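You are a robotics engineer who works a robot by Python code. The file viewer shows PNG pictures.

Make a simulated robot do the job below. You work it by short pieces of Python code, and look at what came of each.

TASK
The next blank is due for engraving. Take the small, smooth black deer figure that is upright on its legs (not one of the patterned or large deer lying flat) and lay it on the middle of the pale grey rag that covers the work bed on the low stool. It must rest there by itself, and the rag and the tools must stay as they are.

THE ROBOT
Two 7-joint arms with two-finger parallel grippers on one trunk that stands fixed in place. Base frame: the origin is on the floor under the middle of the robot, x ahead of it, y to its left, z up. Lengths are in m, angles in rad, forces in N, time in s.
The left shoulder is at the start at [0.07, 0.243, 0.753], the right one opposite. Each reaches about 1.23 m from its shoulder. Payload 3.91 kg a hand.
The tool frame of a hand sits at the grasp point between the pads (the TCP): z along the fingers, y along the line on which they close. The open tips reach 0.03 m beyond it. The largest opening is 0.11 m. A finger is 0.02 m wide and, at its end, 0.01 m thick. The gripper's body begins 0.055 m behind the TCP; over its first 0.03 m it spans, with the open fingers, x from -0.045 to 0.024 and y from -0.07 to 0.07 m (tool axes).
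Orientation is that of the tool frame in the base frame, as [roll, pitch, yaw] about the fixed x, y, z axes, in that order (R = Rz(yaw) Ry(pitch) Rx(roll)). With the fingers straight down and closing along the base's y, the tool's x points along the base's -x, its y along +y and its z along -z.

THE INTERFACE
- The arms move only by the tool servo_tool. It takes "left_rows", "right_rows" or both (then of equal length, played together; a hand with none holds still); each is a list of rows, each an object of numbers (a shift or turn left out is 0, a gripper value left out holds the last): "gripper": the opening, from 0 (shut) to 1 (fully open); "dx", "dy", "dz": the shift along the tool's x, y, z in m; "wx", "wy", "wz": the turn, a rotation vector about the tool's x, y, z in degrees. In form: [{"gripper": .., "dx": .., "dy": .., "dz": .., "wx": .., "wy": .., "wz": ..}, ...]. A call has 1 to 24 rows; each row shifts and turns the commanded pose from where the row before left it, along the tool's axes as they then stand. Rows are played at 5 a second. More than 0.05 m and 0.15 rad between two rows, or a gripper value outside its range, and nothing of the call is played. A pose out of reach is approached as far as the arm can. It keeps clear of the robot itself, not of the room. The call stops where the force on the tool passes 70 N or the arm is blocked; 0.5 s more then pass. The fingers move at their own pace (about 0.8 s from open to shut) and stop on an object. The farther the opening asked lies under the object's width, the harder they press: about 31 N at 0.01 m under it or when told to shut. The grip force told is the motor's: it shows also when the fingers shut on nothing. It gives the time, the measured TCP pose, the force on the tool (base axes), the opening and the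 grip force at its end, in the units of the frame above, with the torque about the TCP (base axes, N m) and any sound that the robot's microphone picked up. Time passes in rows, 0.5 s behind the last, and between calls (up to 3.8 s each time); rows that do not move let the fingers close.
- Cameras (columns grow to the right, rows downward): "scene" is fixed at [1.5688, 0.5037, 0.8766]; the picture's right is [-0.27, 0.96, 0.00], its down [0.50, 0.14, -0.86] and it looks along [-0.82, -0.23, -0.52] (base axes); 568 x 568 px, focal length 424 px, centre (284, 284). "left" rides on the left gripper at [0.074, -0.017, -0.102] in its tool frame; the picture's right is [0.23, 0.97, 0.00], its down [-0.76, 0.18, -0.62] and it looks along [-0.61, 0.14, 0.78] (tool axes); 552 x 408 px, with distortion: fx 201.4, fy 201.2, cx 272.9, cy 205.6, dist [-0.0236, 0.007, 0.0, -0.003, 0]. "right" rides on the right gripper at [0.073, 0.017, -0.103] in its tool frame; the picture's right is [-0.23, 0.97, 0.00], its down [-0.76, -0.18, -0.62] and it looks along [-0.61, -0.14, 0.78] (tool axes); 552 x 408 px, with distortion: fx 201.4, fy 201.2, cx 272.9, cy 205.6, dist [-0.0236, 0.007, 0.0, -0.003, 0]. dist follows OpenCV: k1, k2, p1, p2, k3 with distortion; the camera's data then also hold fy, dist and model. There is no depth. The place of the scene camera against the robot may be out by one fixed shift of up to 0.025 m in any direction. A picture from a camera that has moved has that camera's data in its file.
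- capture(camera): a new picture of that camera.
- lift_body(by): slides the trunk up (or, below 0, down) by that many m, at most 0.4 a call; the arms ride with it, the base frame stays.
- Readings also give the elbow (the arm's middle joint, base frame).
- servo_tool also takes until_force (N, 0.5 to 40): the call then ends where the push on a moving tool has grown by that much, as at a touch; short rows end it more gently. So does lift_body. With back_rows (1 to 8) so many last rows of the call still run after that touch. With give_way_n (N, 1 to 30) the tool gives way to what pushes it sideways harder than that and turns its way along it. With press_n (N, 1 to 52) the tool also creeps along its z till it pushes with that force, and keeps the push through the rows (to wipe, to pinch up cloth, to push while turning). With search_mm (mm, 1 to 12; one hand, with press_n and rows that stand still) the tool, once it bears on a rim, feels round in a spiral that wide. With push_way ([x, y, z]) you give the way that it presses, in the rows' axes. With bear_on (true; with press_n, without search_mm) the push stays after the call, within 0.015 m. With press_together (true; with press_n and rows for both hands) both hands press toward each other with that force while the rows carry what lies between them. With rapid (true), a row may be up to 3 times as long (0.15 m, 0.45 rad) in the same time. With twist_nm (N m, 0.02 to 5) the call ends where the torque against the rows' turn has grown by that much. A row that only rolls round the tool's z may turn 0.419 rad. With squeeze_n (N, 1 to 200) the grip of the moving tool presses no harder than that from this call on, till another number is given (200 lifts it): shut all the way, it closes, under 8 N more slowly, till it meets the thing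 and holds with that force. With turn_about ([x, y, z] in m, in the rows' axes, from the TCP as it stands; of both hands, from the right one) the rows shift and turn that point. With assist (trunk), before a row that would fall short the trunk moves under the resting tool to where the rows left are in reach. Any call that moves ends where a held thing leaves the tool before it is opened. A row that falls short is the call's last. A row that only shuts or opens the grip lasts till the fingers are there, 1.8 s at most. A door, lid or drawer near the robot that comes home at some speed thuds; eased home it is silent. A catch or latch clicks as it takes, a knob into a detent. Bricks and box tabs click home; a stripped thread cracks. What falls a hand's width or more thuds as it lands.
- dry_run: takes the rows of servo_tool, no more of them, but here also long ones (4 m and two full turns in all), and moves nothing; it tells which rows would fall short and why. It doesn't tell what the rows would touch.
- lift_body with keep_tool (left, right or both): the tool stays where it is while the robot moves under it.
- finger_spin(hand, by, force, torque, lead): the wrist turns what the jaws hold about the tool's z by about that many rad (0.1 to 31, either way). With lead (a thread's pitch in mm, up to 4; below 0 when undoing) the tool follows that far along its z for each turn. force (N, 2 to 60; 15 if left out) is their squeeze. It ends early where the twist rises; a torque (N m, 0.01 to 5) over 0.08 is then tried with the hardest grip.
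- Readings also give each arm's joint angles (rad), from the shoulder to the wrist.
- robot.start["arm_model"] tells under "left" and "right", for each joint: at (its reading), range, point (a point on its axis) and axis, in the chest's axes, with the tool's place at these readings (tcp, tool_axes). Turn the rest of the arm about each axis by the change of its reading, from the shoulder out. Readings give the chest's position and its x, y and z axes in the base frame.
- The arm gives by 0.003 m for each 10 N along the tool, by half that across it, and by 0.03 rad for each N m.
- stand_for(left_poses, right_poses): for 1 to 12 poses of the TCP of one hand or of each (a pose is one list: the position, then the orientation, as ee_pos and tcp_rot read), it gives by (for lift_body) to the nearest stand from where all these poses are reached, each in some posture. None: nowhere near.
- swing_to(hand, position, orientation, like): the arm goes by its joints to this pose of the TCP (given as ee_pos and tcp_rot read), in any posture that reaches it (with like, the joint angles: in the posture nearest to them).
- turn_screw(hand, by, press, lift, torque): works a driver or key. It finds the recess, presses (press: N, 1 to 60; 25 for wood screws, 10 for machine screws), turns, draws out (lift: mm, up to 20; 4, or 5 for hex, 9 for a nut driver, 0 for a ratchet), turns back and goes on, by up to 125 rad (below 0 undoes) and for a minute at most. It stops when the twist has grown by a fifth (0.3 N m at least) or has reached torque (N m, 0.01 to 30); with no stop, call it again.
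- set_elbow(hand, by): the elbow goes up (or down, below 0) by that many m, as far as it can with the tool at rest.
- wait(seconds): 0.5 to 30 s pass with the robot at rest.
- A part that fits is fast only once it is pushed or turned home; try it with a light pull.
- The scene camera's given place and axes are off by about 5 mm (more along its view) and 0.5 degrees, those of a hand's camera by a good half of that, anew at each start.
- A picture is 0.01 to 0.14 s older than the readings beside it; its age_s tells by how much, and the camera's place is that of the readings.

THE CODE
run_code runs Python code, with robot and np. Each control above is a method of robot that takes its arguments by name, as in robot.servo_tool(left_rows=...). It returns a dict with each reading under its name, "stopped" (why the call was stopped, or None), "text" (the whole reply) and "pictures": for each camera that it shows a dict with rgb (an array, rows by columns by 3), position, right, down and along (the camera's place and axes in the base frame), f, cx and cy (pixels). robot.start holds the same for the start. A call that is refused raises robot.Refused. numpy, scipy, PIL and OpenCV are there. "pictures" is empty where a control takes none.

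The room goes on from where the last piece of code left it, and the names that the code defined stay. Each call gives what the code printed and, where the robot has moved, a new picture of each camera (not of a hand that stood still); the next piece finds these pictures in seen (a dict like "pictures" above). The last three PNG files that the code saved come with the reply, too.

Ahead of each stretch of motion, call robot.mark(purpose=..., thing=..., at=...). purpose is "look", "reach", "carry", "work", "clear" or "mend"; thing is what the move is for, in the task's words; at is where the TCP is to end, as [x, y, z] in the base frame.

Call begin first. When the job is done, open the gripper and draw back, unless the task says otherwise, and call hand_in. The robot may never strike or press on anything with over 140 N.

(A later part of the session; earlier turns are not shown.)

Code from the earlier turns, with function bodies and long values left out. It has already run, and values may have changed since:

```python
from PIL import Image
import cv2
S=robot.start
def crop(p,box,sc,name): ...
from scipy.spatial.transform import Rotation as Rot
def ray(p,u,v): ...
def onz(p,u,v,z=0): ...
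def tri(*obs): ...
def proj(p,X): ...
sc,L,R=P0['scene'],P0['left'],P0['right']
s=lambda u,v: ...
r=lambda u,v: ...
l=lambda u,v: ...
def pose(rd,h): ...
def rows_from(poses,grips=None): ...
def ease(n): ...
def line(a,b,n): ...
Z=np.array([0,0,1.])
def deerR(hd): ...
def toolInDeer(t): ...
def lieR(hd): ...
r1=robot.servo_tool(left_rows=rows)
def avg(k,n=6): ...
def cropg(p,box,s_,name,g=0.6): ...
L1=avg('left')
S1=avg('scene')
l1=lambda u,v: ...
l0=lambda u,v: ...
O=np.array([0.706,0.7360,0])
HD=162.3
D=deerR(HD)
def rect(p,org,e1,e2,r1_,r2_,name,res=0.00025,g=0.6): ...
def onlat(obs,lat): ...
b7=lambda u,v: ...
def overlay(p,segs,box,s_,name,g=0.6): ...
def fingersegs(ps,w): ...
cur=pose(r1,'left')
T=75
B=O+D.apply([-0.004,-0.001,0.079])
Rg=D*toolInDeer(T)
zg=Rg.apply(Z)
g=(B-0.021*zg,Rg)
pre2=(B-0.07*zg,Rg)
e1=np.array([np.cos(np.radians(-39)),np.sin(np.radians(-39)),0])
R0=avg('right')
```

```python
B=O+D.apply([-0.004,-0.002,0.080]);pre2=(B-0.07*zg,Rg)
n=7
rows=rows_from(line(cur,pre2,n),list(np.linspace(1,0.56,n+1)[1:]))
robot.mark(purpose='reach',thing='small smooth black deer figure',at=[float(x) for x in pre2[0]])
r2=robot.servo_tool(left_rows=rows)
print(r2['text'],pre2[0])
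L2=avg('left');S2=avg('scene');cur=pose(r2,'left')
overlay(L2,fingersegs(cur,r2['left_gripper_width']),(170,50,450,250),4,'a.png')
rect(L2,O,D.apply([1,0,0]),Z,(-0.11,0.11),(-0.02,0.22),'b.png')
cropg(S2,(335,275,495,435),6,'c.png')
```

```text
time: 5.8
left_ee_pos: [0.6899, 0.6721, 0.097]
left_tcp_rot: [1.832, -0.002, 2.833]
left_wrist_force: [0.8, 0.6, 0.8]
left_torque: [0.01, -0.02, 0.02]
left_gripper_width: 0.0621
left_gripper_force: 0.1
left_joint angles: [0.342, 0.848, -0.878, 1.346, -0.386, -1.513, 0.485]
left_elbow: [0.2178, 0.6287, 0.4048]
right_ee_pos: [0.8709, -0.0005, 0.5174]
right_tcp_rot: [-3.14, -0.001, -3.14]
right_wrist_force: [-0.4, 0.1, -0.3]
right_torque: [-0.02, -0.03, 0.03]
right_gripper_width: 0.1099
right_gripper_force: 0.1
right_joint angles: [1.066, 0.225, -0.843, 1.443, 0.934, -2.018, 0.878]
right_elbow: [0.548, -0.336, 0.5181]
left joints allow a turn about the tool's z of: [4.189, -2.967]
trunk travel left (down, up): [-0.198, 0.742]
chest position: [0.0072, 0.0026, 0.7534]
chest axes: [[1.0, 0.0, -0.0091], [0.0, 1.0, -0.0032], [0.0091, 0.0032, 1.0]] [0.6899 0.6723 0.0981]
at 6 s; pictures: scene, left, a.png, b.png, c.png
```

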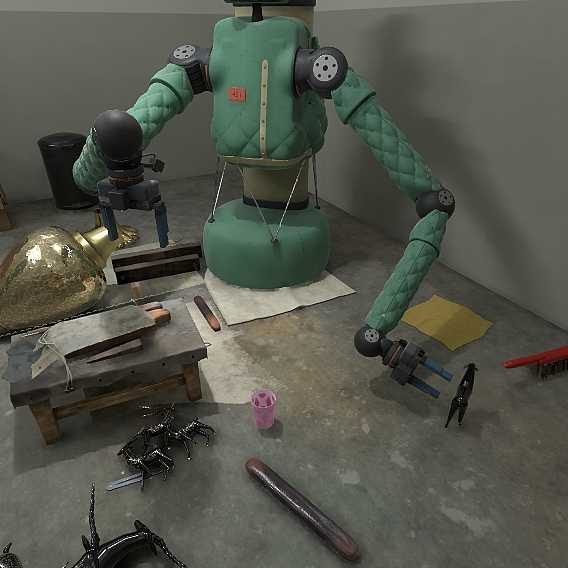

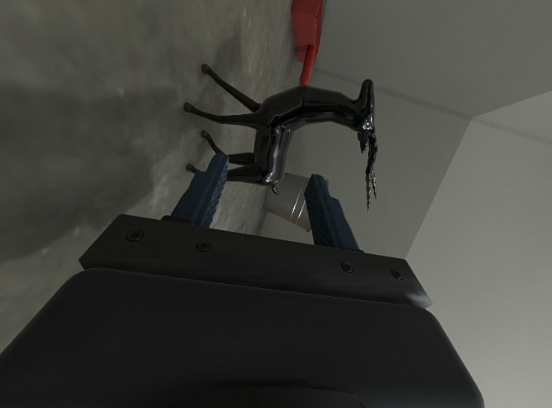

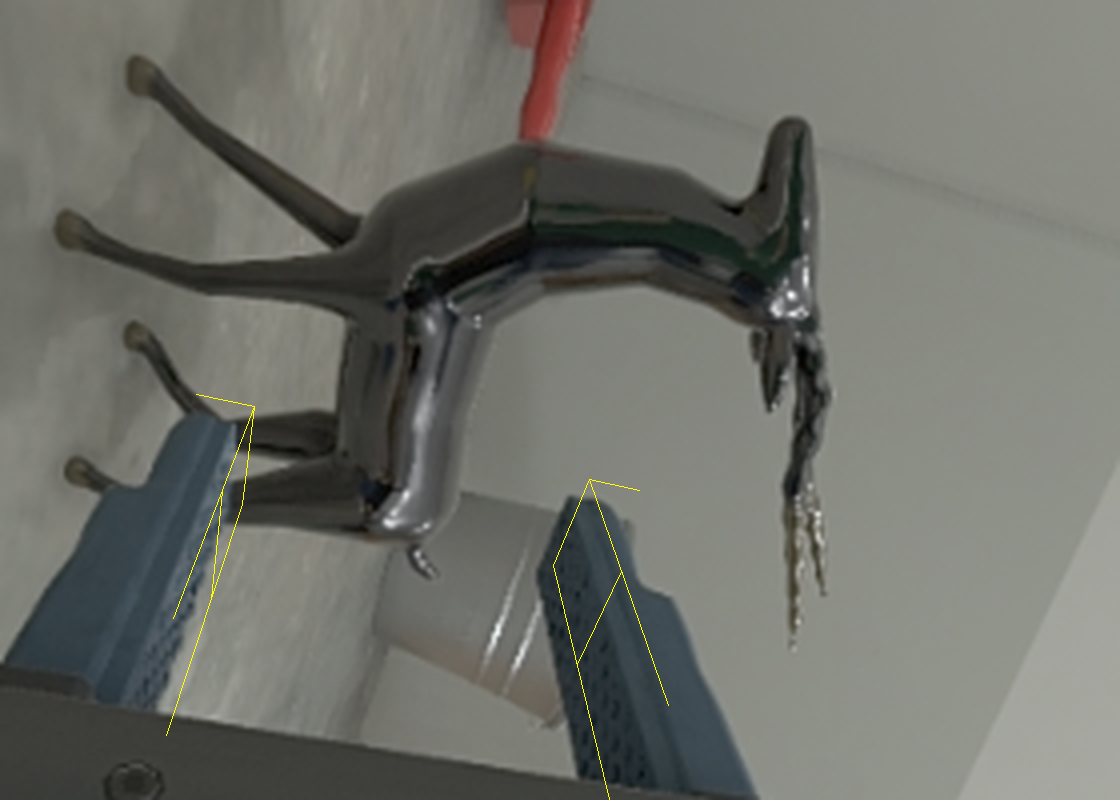

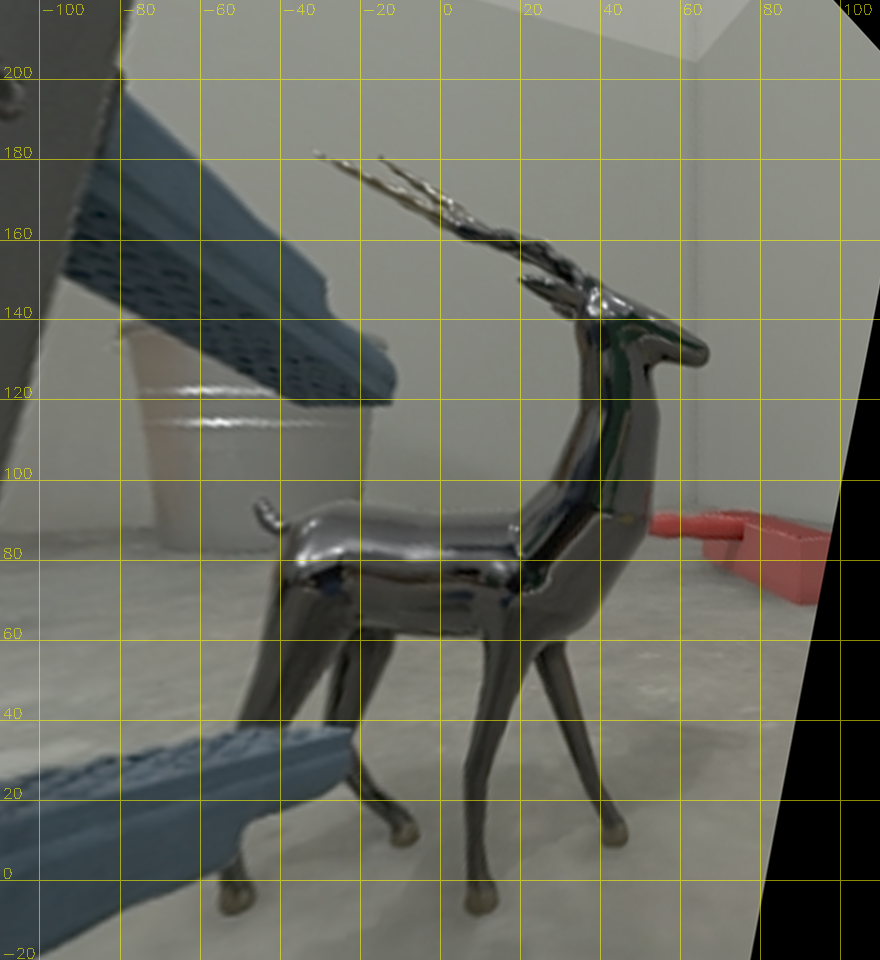

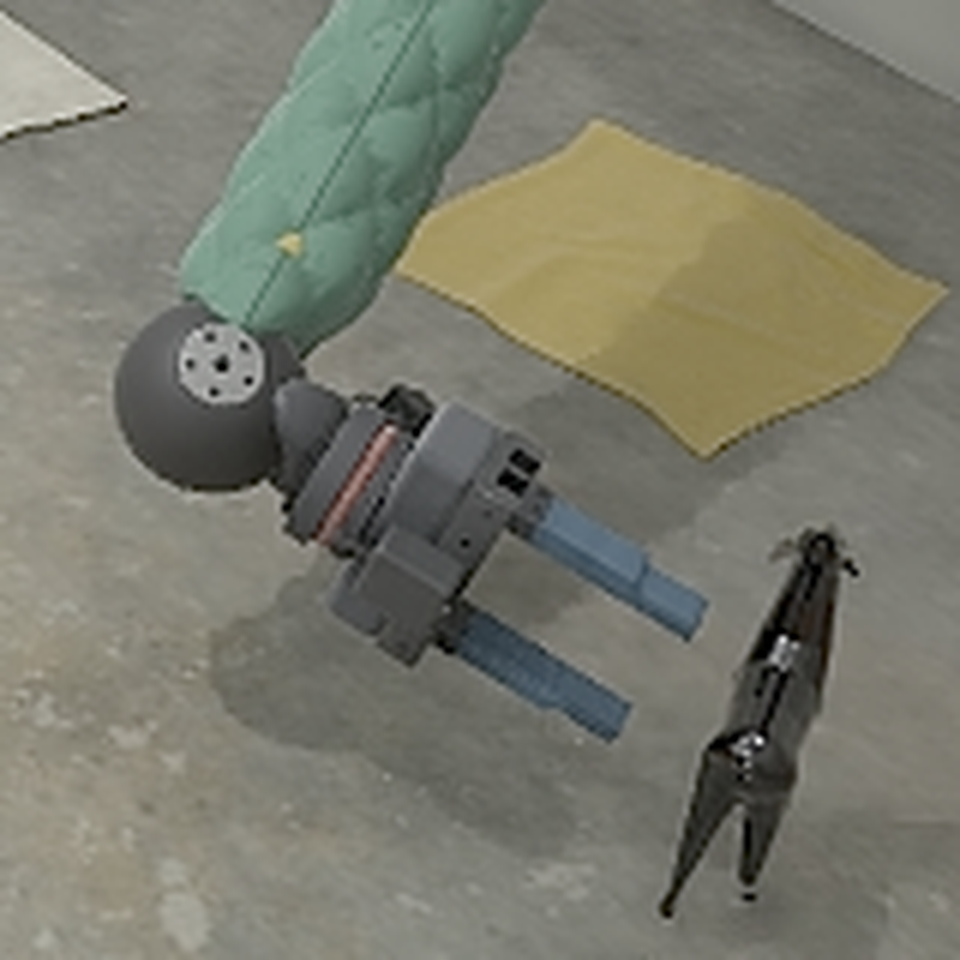

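```python
from scipy.optimize import least_squares
poses={'0':pose(S,'left'),'1':pose(r1,'left'),'2':pose(r2,'left')};pics={'0':L,'1':L1,'2':L2}
def corr(p,ps,x):
    Rw=Rot.from_rotvec(ps[1].apply(x[3:6]));q=dict(p)
    q['position']=p['position']+ps[1].apply(x[:3])
    for k in('right','down','along'):q[k]=Rw.apply(np.array(p[k]))
    return q
c0=lambda u,v:('0',300+u/9-.5,150+v/9-.5);c1=lambda u,v:('1',205+u/7-.5,50+v/7-.5);c2=lambda u,v:('2',170+u/4-.5,50+v/4-.5);f1=lambda u,v:('1',100+u/4-.5,130+v/4-.5)
pts=dict(HL=[c0(212,330),c1(110,603),c2(78,471)],HR=[c0(308,314),c1(218,452),c2(137,337)],FL=[c0(305,224),c1(137,285),c2(69,229)],FR=[c0(406,203),c1(257,120),c2(142,76)],
 muz=[c0(543,319),c1(965,156),c2(792,119)],tail=[c0(284,487),c1(524,797),c2(436,577)],hornL=[c1(965,908),c2(793,650)],hornR=[c1(1070,888),c2(824,596)])
w2=r2['left_gripper_width']/2
fing=[(f1(380,74),[0.01,-0.055,0.03]),(f1(380,165),[-0.01,-0.055,0.03]),(f1(964,200),[0.01,0.055,0.03]),(f1(923,273),[-0.01,0.055,0.03]),(c2(237,420),[0.01,-w2,0.03]),(c2(569,495),[0.01,w2,0.03]),(c2(536,573),[-0.01,w2,0.03])]
X0=np.concatenate([np.zeros(6)]+[tri(*[(pics[k],u,v) for k,u,v in o])[0] for o in pts.values()])
def res(x):
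    cp={k:corr(pics[k],poses[k],x) for k in pics};e=list(x[:3]/0.003)+list(x[3:6]/0.005)
    for i,(n,o) in enumerate(pts.items()):
        X=x[6+3*i:9+3*i]
        for k,u,v in o:e+=list((proj(cp[k],X)[0]-[u,v])/0.6)
        if i<4:e.append((X[2]-0.004)/0.0015)
    for (k,u,v),q in fing:e+=list((proj(cp[k],poses[k][0]+poses[k][1].apply(q))[0]-[u,v])/1.5)
    return np.array(e)
sol=least_squares(res,X0,x_scale=0.001,diff_step=None);XL=sol.x[:6];print(XL,np.sqrt(np.mean(sol.fun**2)))
for i,n in enumerate(pts):print(n,D.inv().apply(sol.x[6+3*i:9+3*i]-O))
L2c=corr(L2,poses['2'],XL)
rect(L2c,O,D.apply([1,0,0]),Z,(-0.11,0.11),(-0.02,0.22),'a.png')
rect(L2c,O+D.apply([0,0.012,0]),D.apply([1,0,0]),Z,(-0.08,0.08),(-0.02,0.12),'b.png')
```

```text
[ 0.0038  0.0021  0.0003 -0.0007 -0.0086 -0.009 ] 0.6607536484217387
HL [-0.0435  0.0076  0.0038]
HR [-0.016  -0.02    0.0038]
FL [0.0154 0.0086 0.0037]
FR [ 0.0429 -0.0185  0.004 ]
muz [ 0.0699 -0.0082  0.1339]
tail [-0.0467 -0.0066  0.0981]
hornL [-0.0224  0.0066  0.1821]
hornR [-0.0224 -0.023   0.1937]
at 6 s; pictures: a.png, b.png
```

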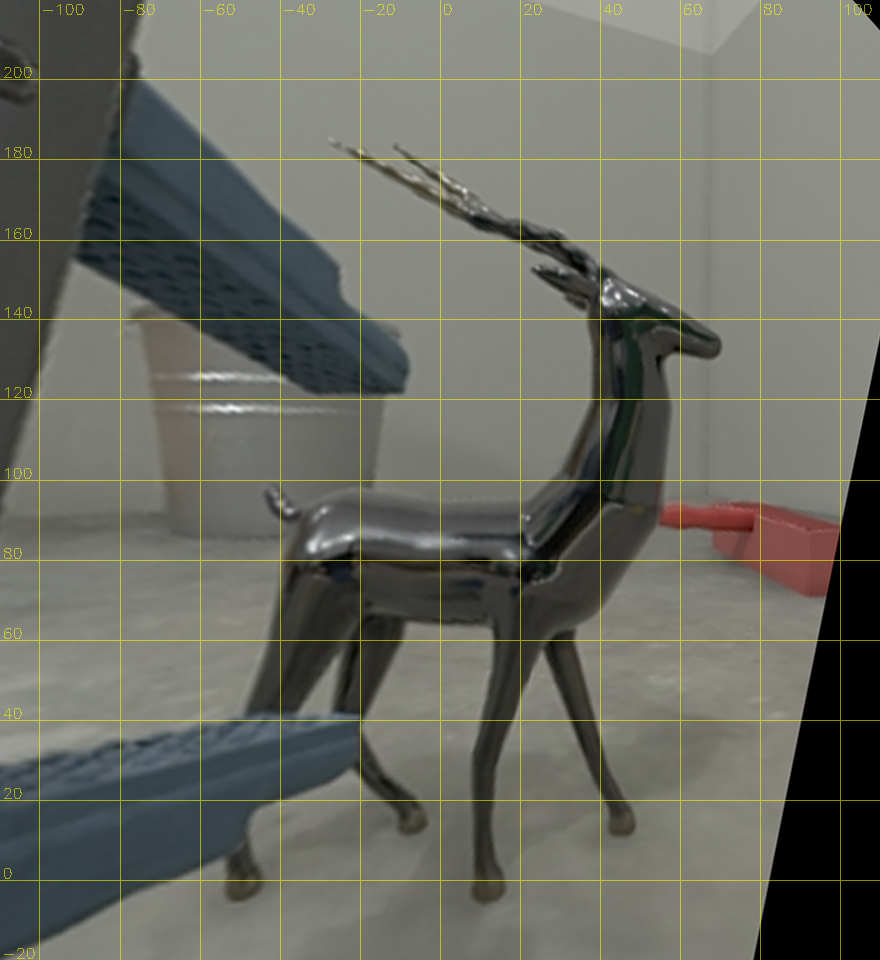

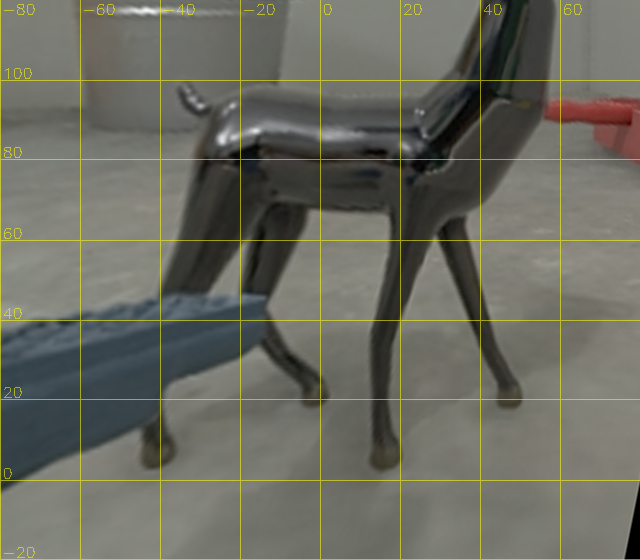

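```python
s6=lambda u,v:np.array([335+u/6-.5,275+v/6-.5])
ob=[(poses['2'],[0,w2+0.005,0.03],s6(700,622)),(poses['2'],[0,-w2-0.005,0.03],s6(621,724)),(poses['1'],[0,0.06,0.03],s6(633,466)),(poses['1'],[0,-0.06,0.03],s6(438,590))]
for ps,q,uv in ob: print(proj(S2,ps[0]+ps[1].apply(q))[0]-uv)
def rs(x):
    p=dict(S2,position=S2['position']+x)
    return np.concatenate([proj(p,ps[0]+ps[1].apply(q))[0]-uv for ps,q,uv in ob]+[x/0.02])
xs=least_squares(rs,np.zeros(3),x_scale=0.001).x;print(xs)
S2c=dict(S2,position=S2['position']+xs)
for n,uv,z in [('back',s6(767,700),0.094),('HL',(435+133/12-.5,350+922/12-.5),0.004),('HR',(435+298/12-.5,350+890/12-.5),0.004),('head',(435+443/12-.5,350+187/12-.5),0.148)]:
    print(n,D.inv().apply(onz(S2c,*uv,z)-O))
rect(L2c,O+D.apply([0,-0.005,0]),D.apply([1,0,0]),Z,(-0.08,0.08),(-0.02,0.12),'a.png')
rect(L2c,O+D.apply([0,0.006,0]),D.apply([1,0,0]),Z,(-0.08,0.08),(-0.02,0.12),'b.png')
```

```text
[7.3053 4.0249]
[7.4063 3.9928]
[7.166  2.9788]
[6.8663 2.837 ]
[ 0.0079  0.0173 -0.0002]
back [ 0.0015 -0.005   0.094 ]
HL [-0.0462  0.006   0.004 ]
HR [-0.018  -0.0211  0.004 ]
head [ 0.0454 -0.0052  0.148 ]
at 6 s; pictures: a.png, b.png
```

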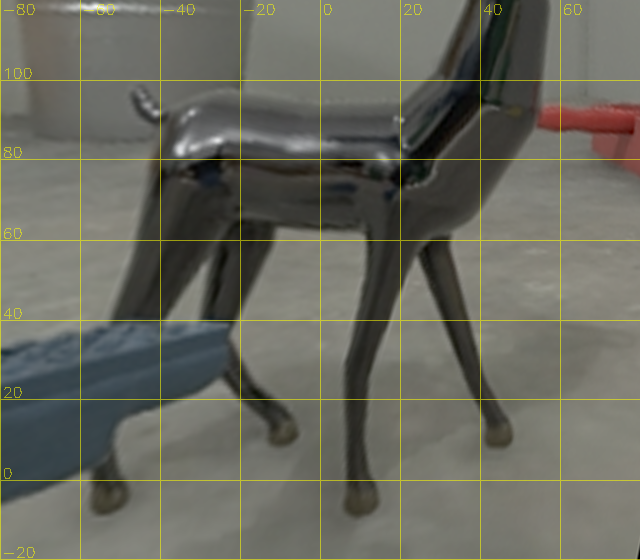

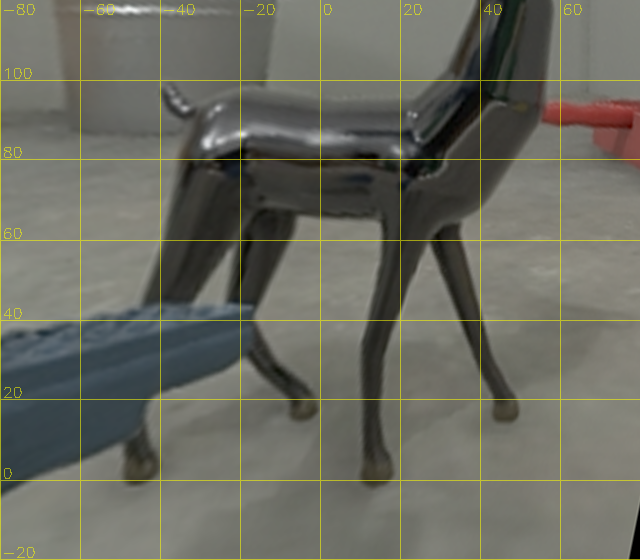

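```python
B=O+D.apply([-0.0025,-0.0055,0.0797]);g=(B-0.020*zg,Rg)
rows=rows_from(line(cur,g,5),[0.54,0.52,0.5,0.48,0.46])
robot.mark(purpose='reach',thing='small smooth black deer figure',at=[float(x) for x in g[0]])
r3=robot.servo_tool(left_rows=rows+[dict(gripper=0.42),dict(gripper=0.0)],squeeze_n=22)
print(r3['text'],g[0])
L3=avg('left',3);S3=avg('scene',3);cur=pose(r3,'left')
cropg(L3,(150,50,450,270),4,'a.png');cropg(S3,(335,275,495,435),6,'c.png')
```

```text
time: 8.2
left_ee_pos: [0.7041, 0.724, 0.0858]
left_tcp_rot: [1.833, 0.008, 2.826]
left_wrist_force: [-1.0, 0.6, 2.1]
left_mean force: [-0.03, 0.07, 0.89]
left_torque: [-0.06, -0.19, 0.05]
left_gripper_width: 0.0348
left_gripper_force: 20.9
left_joint angles: [0.374, 0.852, -0.885, 1.232, -0.38, -1.4, 0.513]
left_elbow: [0.2294, 0.6318, 0.4084]
right_ee_pos: [0.8709, -0.0005, 0.5174]
right_tcp_rot: [-3.14, -0.001, -3.14]
right_wrist_force: [-0.6, 0.4, -0.2]
right_mean force: [0.05, 0.11, 0.0]
right_torque: [-0.03, 0.0, 0.02]
right_gripper_width: 0.1099
right_gripper_force: 0.1
right_joint angles: [1.068, 0.225, -0.841, 1.443, 0.934, -2.019, 0.878]
right_elbow: [0.5493, -0.3383, 0.5162]
left joints allow a turn about the tool's z of: [4.189, -2.967]
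trunk travel left (down, up): [-0.198, 0.742]
chest position: [0.0075, 0.0024, 0.7524]
chest axes: [[1.0, 0.0, -0.009], [0.0, 1.0, -0.0033], [0.009, 0.0033, 1.0]] [0.7042 0.7221 0.0849]
at 8 s; pictures: scene, left, a.png, c.png
```

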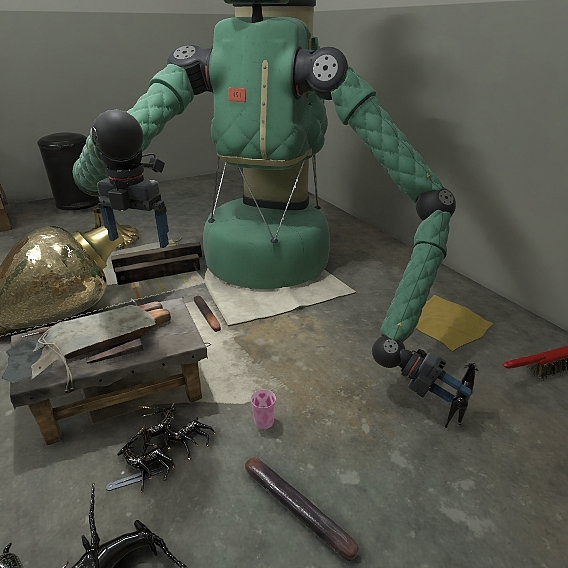

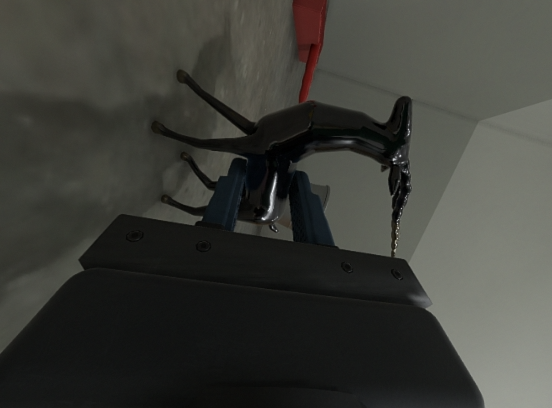

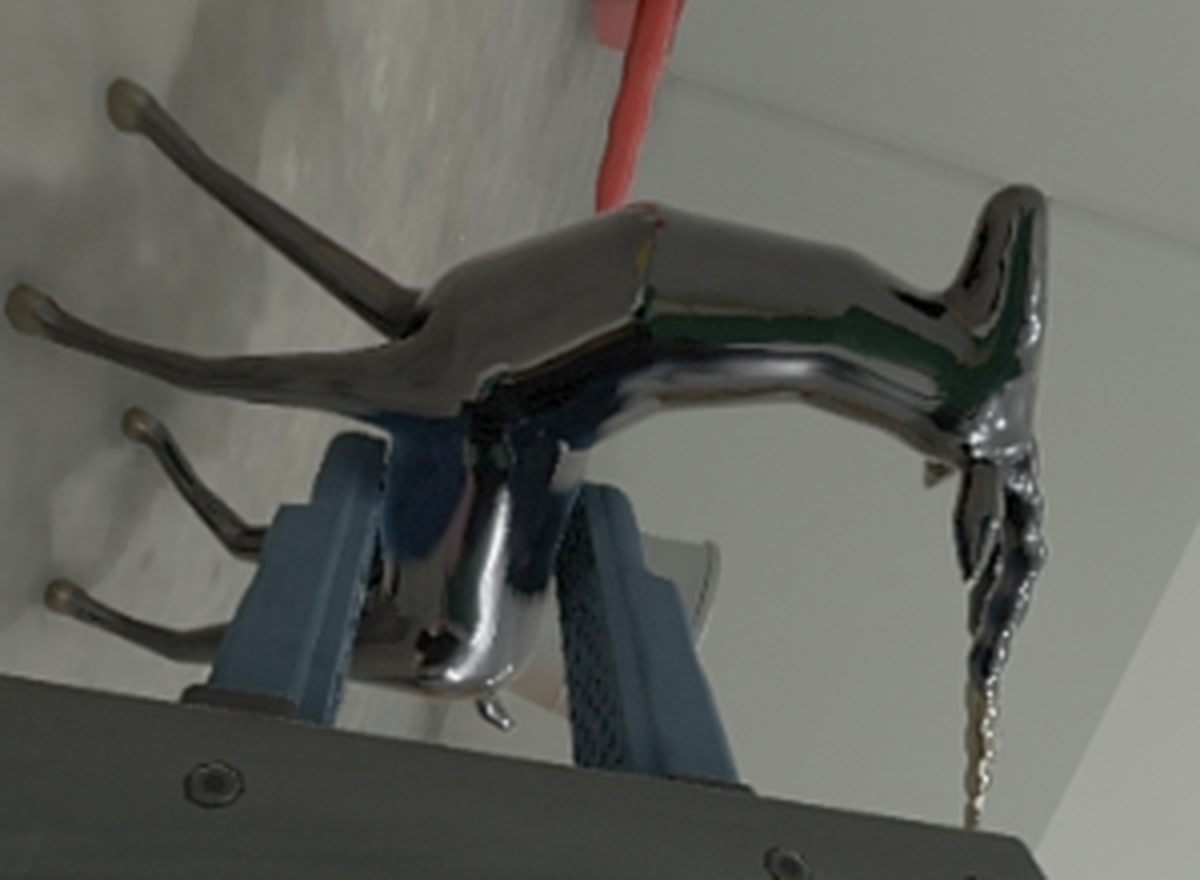

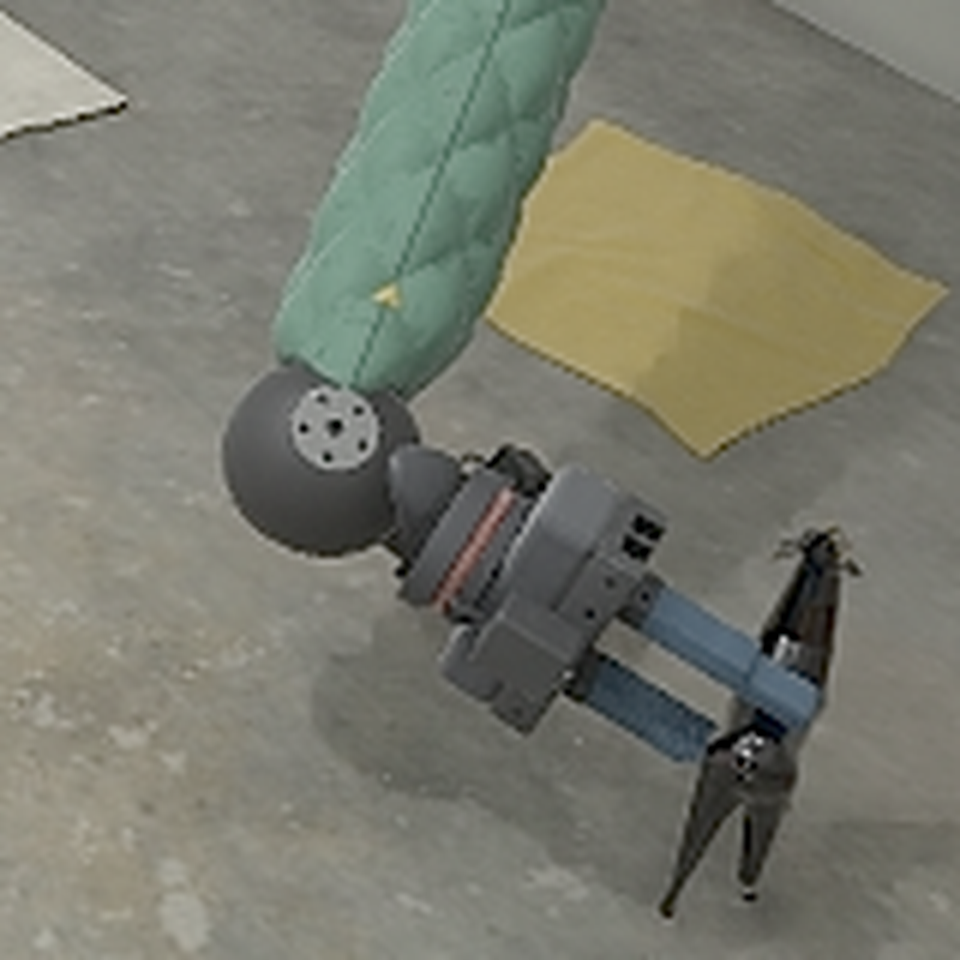

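```python
up=(cur[0]+[0.002,-0.012,0.05],cur[1])
robot.mark(purpose='carry',thing='small smooth black deer figure',at=[float(x) for x in up[0]])
r4=robot.servo_tool(left_rows=rows_from(line(cur,up,4)))
print(r4['text'])
L4=avg('left',3);S4=avg('scene',3);cur=pose(r4,'left')
cropg(L4,(130,50,450,270),4,'a.png');cropg(S4,(335,275,495,435),6,'c.png')
```

```text
time: 9.4
left_ee_pos: [0.7072, 0.71, 0.1356]
left_tcp_rot: [1.833, 0.003, 2.825]
left_wrist_force: [0.9, 0.5, -4.0]
left_torque: [-0.11, 0.01, -0.01]
left_gripper_width: 0.034
left_gripper_force: 17.7
left_joint angles: [0.367, 0.902, -0.855, 1.363, -0.347, -1.471, 0.447]
left_elbow: [0.2193, 0.6486, 0.4254]
right_ee_pos: [0.8709, -0.0005, 0.5174]
right_tcp_rot: [-3.14, -0.001, -3.14]
right_wrist_force: [0.4, -1.0, 0.1]
right_torque: [0.02, 0.0, -0.02]
right_gripper_width: 0.1099
right_gripper_force: 0.0
right_joint angles: [1.068, 0.225, -0.841, 1.443, 0.934, -2.019, 0.878]
right_elbow: [0.5501, -0.3378, 0.5163]
left joints allow a turn about the tool's z of: [3.84, -3.142]
trunk travel left (down, up): [-0.198, 0.742]
chest position: [0.0077, 0.0026, 0.7523]
chest axes: [[1.0, -0.0001, -0.0093], [0.0, 1.0, -0.0036], [0.0093, 0.0036, 0.9999]]
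at 9 s; pictures: scene, left, a.png, c.png
```

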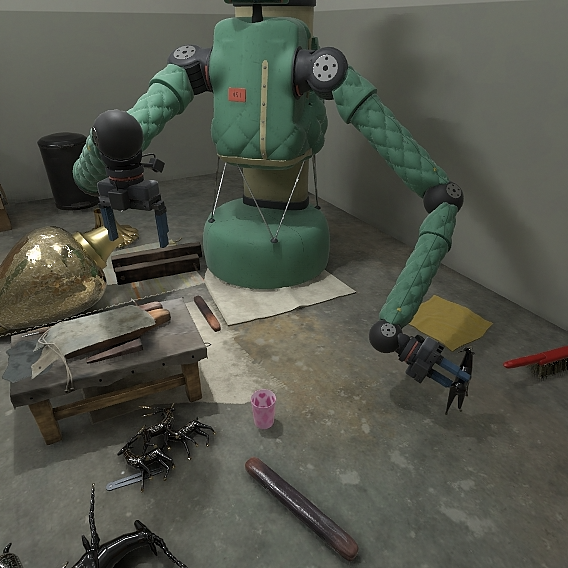

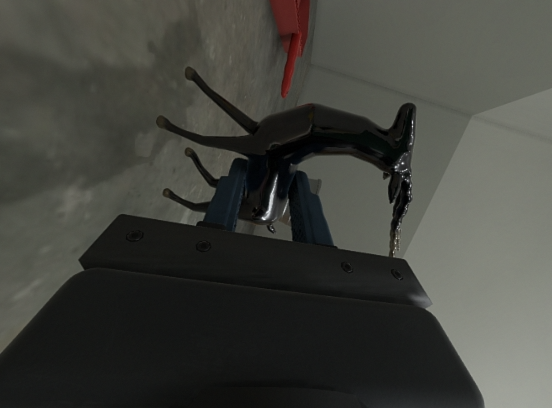

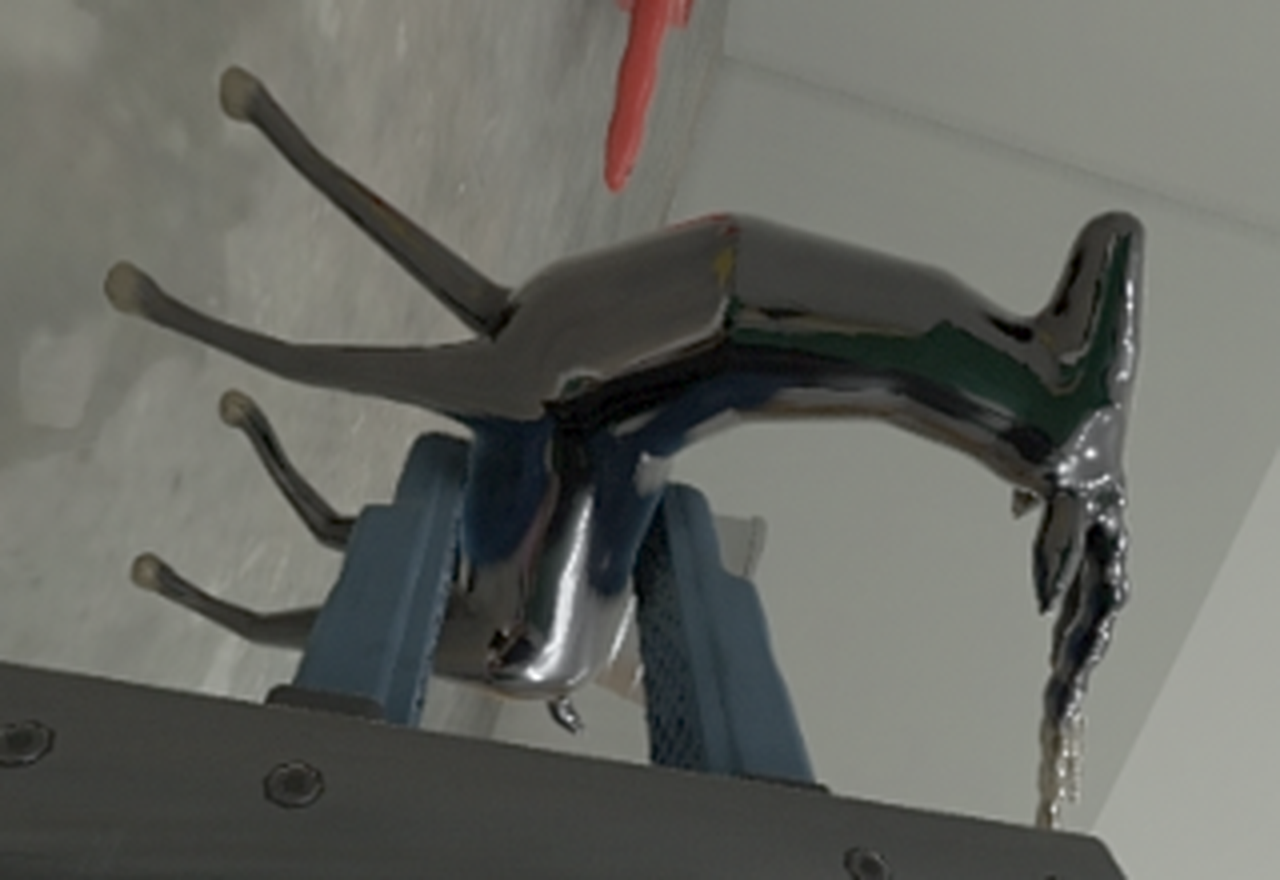

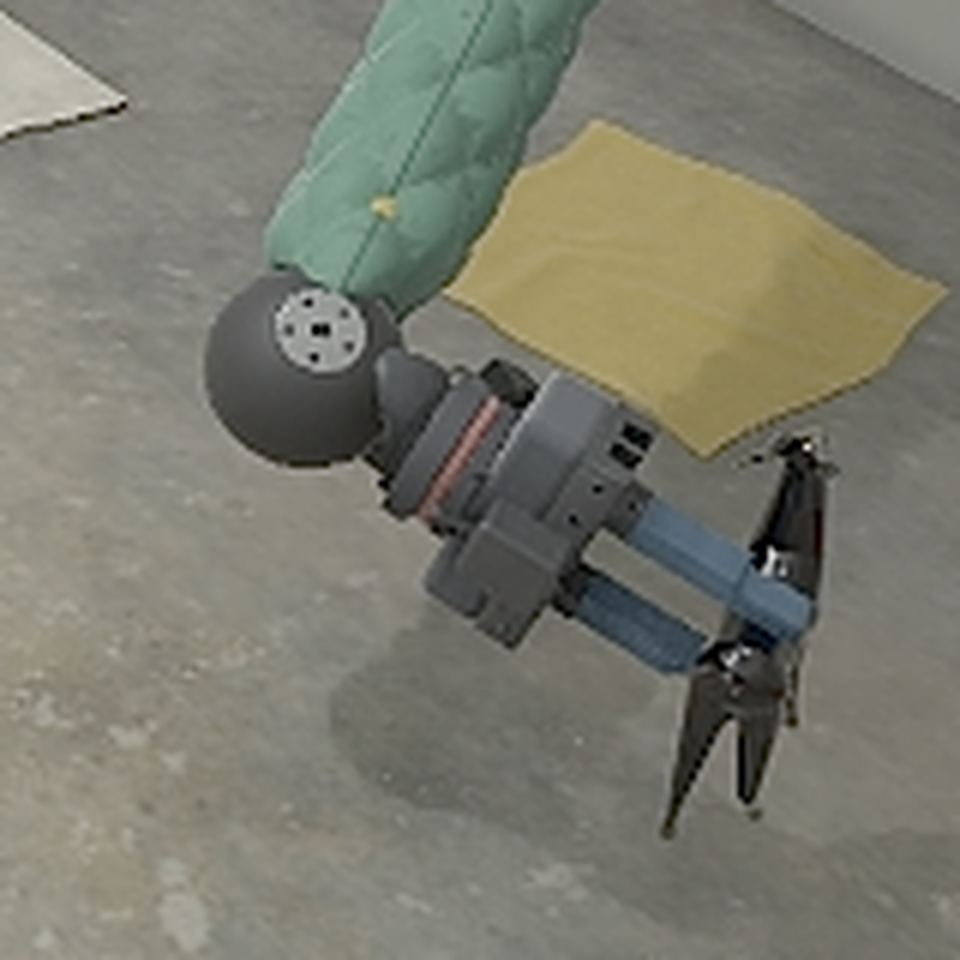

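```python
M={n:D.inv().apply(sol.x[6+3*i:9+3*i]-O)+[0,0.0058,0] for i,n in enumerate(pts)}
O2=O+D.apply([0,-0.0058,0])
p3=pose(r3,'left')
def fit(obs,ps,init):
    def f(x):
        Rd=init[1]*Rot.from_rotvec(x[3:]);c=np.array([0,0,0.079]);t=init[0]+init[1].apply(c)+x[:3]-Rd.apply(c)
        e=list(x[:3]/0.002)+list(x[3:]/0.2)
        for p,n,uv,s_ in obs:e+=list((proj(p,ps[0]+ps[1].apply(t+Rd.apply(M[n])))[0]-uv)/s_)
        return np.array(e),(t,Rd)
    so=least_squares(lambda x:f(x)[0],np.zeros(6),x_scale=0.001);print('fit',so.x[:3],np.degrees(so.x[3:]),np.sqrt(np.mean(so.fun**2)));return f(so.x)[1]
in3=(p3[1].inv().apply(O2-p3[0]),p3[1].inv()*D)
L3c=corr(L3,p3,XL);L4c=corr(L4,cur,XL)
q3=lambda u,v:np.array([150+u/4-.5,50+v/4-.5]);q4=lambda u,v:np.array([130+u/4-.5,50+v/4-.5])
fit([(L3c,n,q3(*uv),1) for n,uv in dict(FR=(127,104),FL=(27,308),HR=(137,425),HL=(62,596),muz=(1020,186),tail=(510,727)).items()],p3,in3)
in4=fit([(L4c,n,q4(*uv),1) for n,uv in dict(FR=(240,93),FL=(125,287),HR=(235,408),HL=(148,571),muz=(1118,213),tail=(579,730)).items()],cur,in3)
RAG=np.array([0.855,-0.18,0.22])+0.004*e1-0.001*np.cross(Z,e1)
MID=np.array([0.008,0,0.087])
def place(inh,h,hd=230.5):
    Rd=lieR(hd);od=RAG+[0,0,0.017+h]-Rd.apply(MID);Rt=Rd*inh[1].inv();return od-Rt.apply(inh[0]),Rt
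ab=place(in4,0.05);print(ab[0],ab[1].as_euler('xyz'),ab[1].apply(Z))
def bez(P,t):
    P=np.array(P);t=t[:,None];return (1-t)**3*P[0]+3*(1-t)**2*t*P[1]+3*(1-t)*t*t*P[2]+t**3*P[3]
cv_=bez([cur[0],cur[0]+[0.03,-0.25,0.19],ab[0]+[-0.03,0.25,0.10],ab[0]],np.linspace(0,1,400))
sl=np.r_[0,np.cumsum(np.linalg.norm(np.diff(cv_,axis=0),axis=1))];print(sl[-1])
v=np.array([0.3,0.6,0.85]+[1]*17+[0.9,0.7,0.45,0.2]);fr=np.r_[0,np.cumsum(v)]/v.sum()
w=(cur[1].inv()*ab[1]).as_rotvec();print(np.linalg.norm(w))
path=[(np.array([np.interp(f_*sl[-1],sl,cv_[:,k]) for k in range(3)]),cur[1]*Rot.from_rotvec(w*f_)) for f_ in fr]
for ps in path: 
    X=ps[0]+ps[1].apply(in4[0]+in4[1].apply(np.array(list(M.values()))));print(ps[0],X[X[:,2].argmin()])
rc=pose(r4,'right');rp=(np.array([0.76,-0.52,0.517]),Rot.from_euler('z',20,degrees=True)*rc[1])
rpath=line(rc,rp,19);rpath+= [rpath[-1]]*5
LR=rows_from(path);RR=rows_from(rpath)
print(robot.dry_run(left_rows=LR,right_rows=RR)['text'])
print('vase',[onz(S2c,50,228,z) for z in (0.25,0.3,0.35,0.4)],[onz(R,24,70,z) for z in (0.1,0.15,0.2)])
```

```text
fit [ 0.003  -0.0004  0.0021] [-0.3352 -0.0196 -0.5629] 0.49232815704984995
fit [0.0021 0.0008 0.0005] [-4.3481 -1.7133 -0.5825] 0.35954458913751675
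[ 0.8654 -0.1743  0.3049] [-2.8037 -0.0052 -2.2222] [ 0.2606 -0.2049 -0.9434]
0.9489811885349642
1.9681594161832348
[0.7072 0.71   0.1356] [0.7454 0.7087 0.052 ]
[0.7085 0.6992 0.1437] [0.7473 0.6965 0.0604]
[0.7114 0.6772 0.1593] [0.6946 0.687  0.0764]
[0.716  0.6454 0.1804] [0.6804 0.6818 0.0945]
[0.7219 0.6071 0.2035] [0.6871 0.635  0.1142]
[0.7285 0.5678 0.2248] [0.6948 0.587  0.1329]
[0.7356 0.5277 0.2445] [0.7034 0.5381 0.1506]
[0.7431 0.487  0.2625] [0.713  0.4885 0.1673]
[0.7509 0.4456 0.2788] [0.7233 0.4383 0.1832]
[0.7591 0.4036 0.2935] [0.7343 0.3877 0.1982]
[0.7675 0.3612 0.3065] [0.7459 0.3367 0.2122]
[0.7761 0.3183 0.3179] [0.758  0.2856 0.2254]
[0.7848 0.275  0.3276] [0.7706 0.2344 0.2376]
[0.7936 0.2314 0.3355] [0.7835 0.1832 0.2487]
[0.8025 0.1875 0.3416] [0.7967 0.1323 0.2587]
[0.8112 0.1434 0.3458] [0.81   0.0817 0.2675]
[0.8199 0.0991 0.3481] [0.8234 0.0314 0.2748]
[0.8284 0.0547 0.3481] [ 0.8367 -0.0183  0.2806]
[0.8366 0.0104 0.3459] [ 0.8498 -0.0672  0.2845]
[ 0.8444 -0.0339  0.3411] [ 0.8625 -0.1154  0.2864]
[ 0.8517 -0.0778  0.3335] [ 0.8748 -0.1624  0.2859]
[ 0.8577 -0.1169  0.3241] [ 0.8851 -0.2037  0.2832]
[ 0.8619 -0.1469  0.315 ] [ 0.8927 -0.2349  0.2793]
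[ 0.8643 -0.1659  0.3082] [ 0.794  -0.0824  0.2748]
[ 0.8654 -0.1743  0.3049] [ 0.7944 -0.092   0.2698]
every row is in reach
vase [array([ 0.4244, -0.6996,  0.25  ]), array([ 0.5164, -0.6022,  0.3   ]), array([ 0.6084, -0.5048,  0.35  ]), array([ 0.7003, -0.4073,  0.4   ])] [array([ 0.7109, -0.5164,  0.1   ]), array([ 0.7191, -0.4652,  0.15  ]), array([ 0.7272, -0.4139,  0.2   ])]
at 9 s; pictures: scene
```

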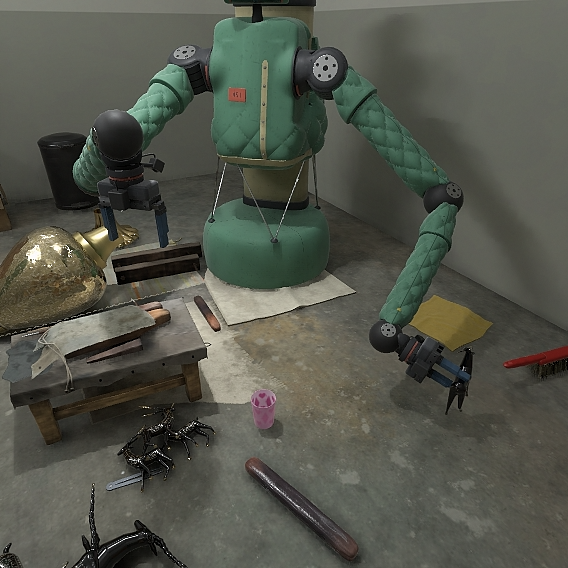

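```python
robot.mark(purpose='carry',thing='small smooth black deer figure',at=[float(x) for x in ab[0]])
r5=robot.servo_tool(left_rows=LR,right_rows=RR,squeeze_n=28)
print(r5['text'],ab[0])
L5=avg('left',4);S5=avg('scene',4);R5=avg('right',4);cur=pose(r5,'left')
cropg(L5,(100,20,480,290),3,'a.png',0.8);cropg(S5,(0,220,230,450),4,'c.png',0.8);cropg(R5,(250,20,480,220),4,'b.png',0.8)
```

```text
time: 11.5
left_ee_pos: [0.7487, 0.4618, 0.2716]
left_tcp_rot: [2.304, 0.226, -3.113]
left_wrist_force: [-0.3, 0.2, -0.2]
left_torque: [-0.03, 0.0, 0.03]
left_gripper_width: 0.0
left_gripper_force: 24.2
left_joint angles: [0.454, 0.688, -0.639, 1.702, -0.038, -1.937, 0.497]
left_elbow: [0.2853, 0.5678, 0.3772]
right_ee_pos: [0.8279, -0.1986, 0.5156]
right_tcp_rot: [-3.138, -0.003, -3.018]
right_wrist_force: [-0.1, 0.2, 0.4]
right_torque: [0.03, 0.03, 0.01]
right_gripper_width: 0.1099
right_gripper_force: 0.0
right_joint angles: [1.218, 0.684, -1.141, 1.669, 1.307, -1.789, 0.771]
right_elbow: [0.488, -0.56, 0.617]
left joints allow a turn about the tool's z of: [4.189, -3.142]
right joints allow a turn about the tool's z of: [2.269, -3.665]
trunk travel left (down, up): [-0.198, 0.742]
chest position: [0.0071, 0.0008, 0.7517]
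chest axes: [[1.0, -0.0005, -0.0092], [0.0005, 1.0, -0.0003], [0.0092, 0.0003, 1.0]]
heard: thud, thud
stopped in row 8 (left hand): the held thing left the tool; the commanded pose is now the measured one [ 0.8654 -0.1743  0.3049]
at 11 s; pictures: scene, right, left, a.png, c.png, b.png
```

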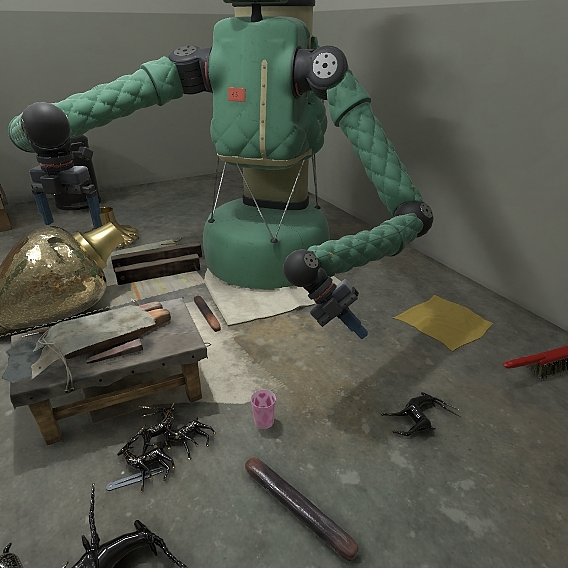

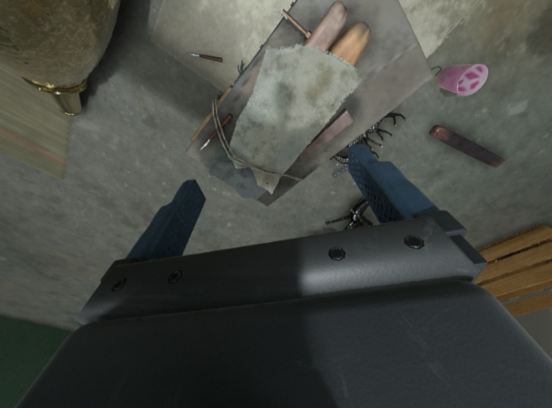

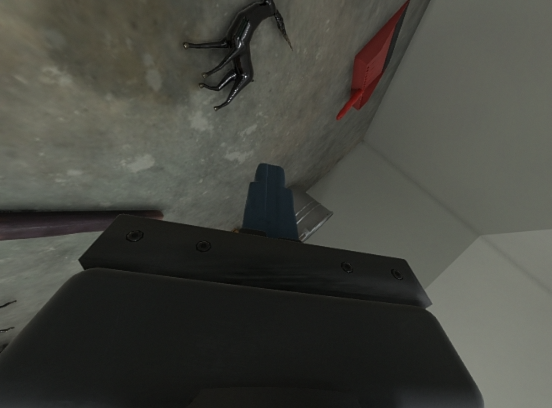

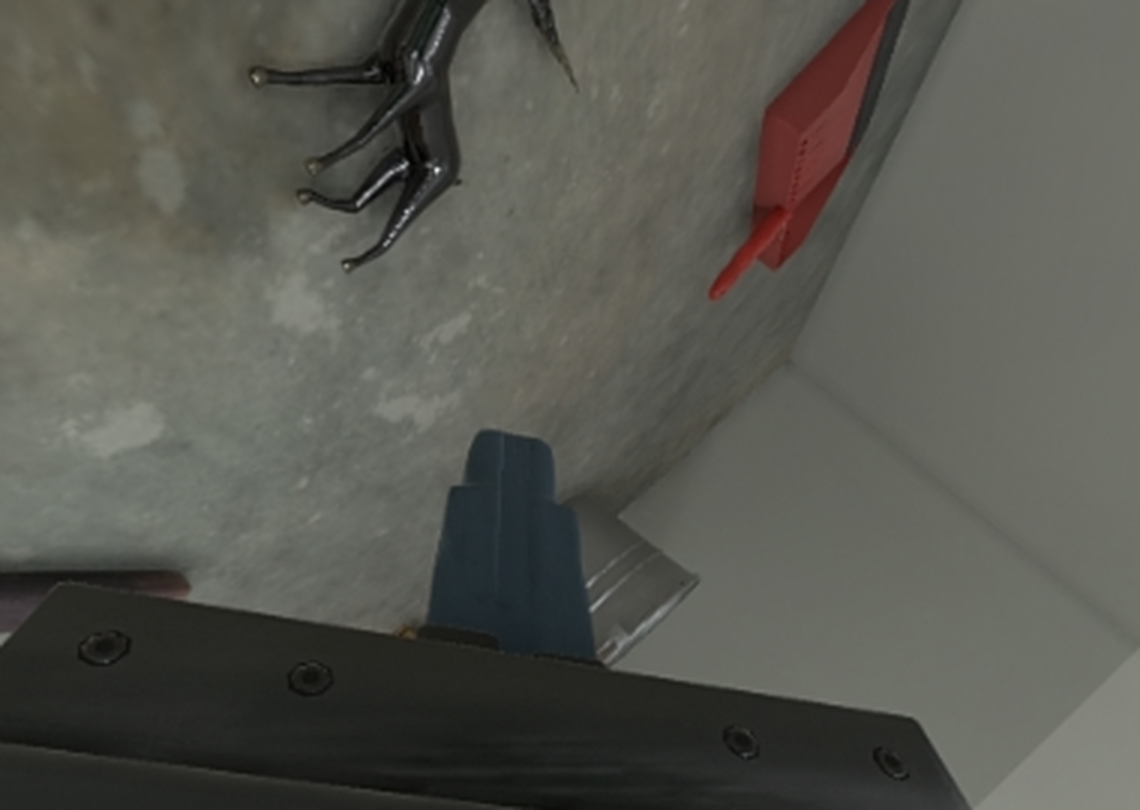

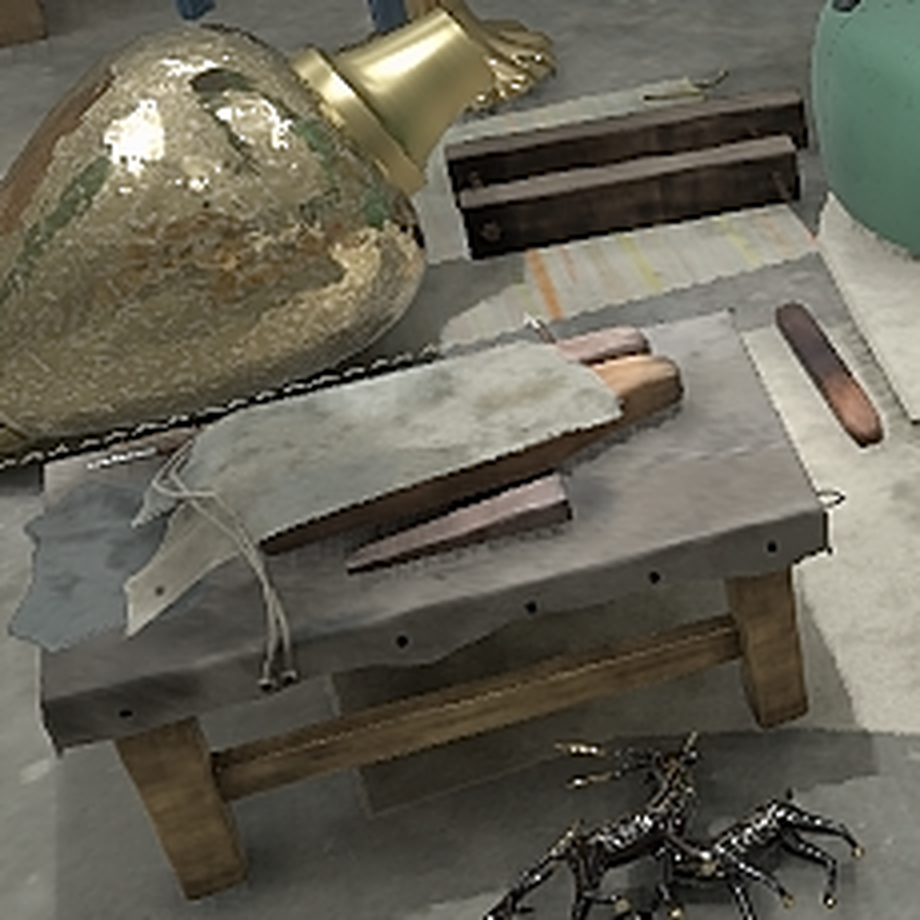

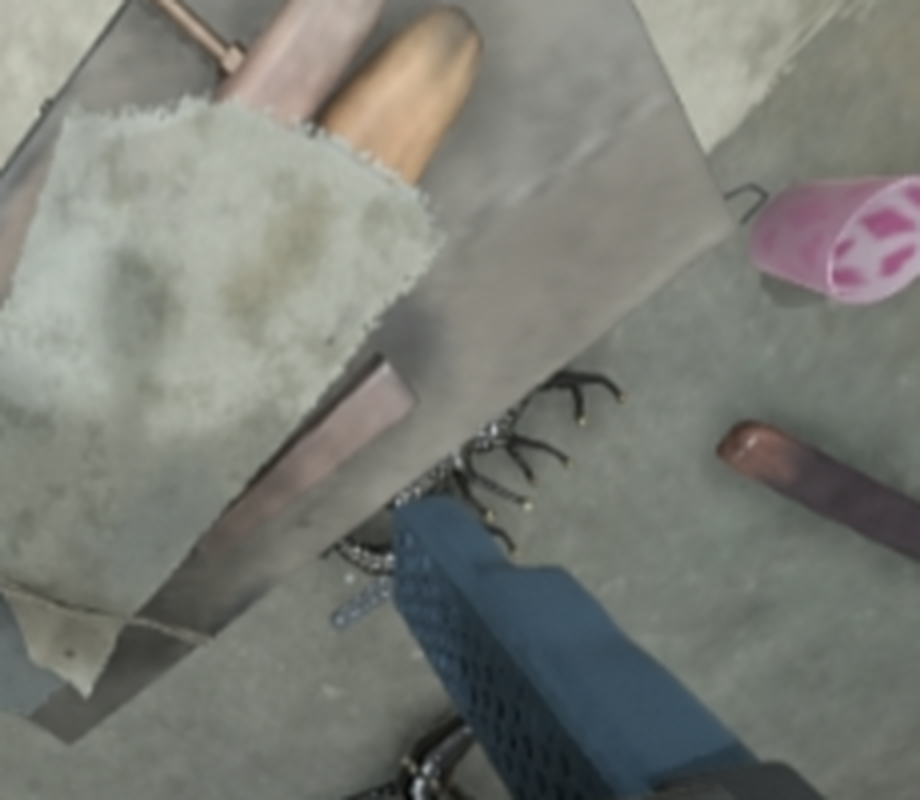

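```python
cropg(L5,(170,0,310,125),8,'a.png');cropg(S5,(370,380,470,450),10,'b.png')
d=np.abs(S5['rgb']-S1['rgb']).sum(2);Image.fromarray(np.clip(d*2,0,255).astype(np.uint8)).save('c.png')
```

```text
at 11 s; pictures: a.png, b.png, c.png
```

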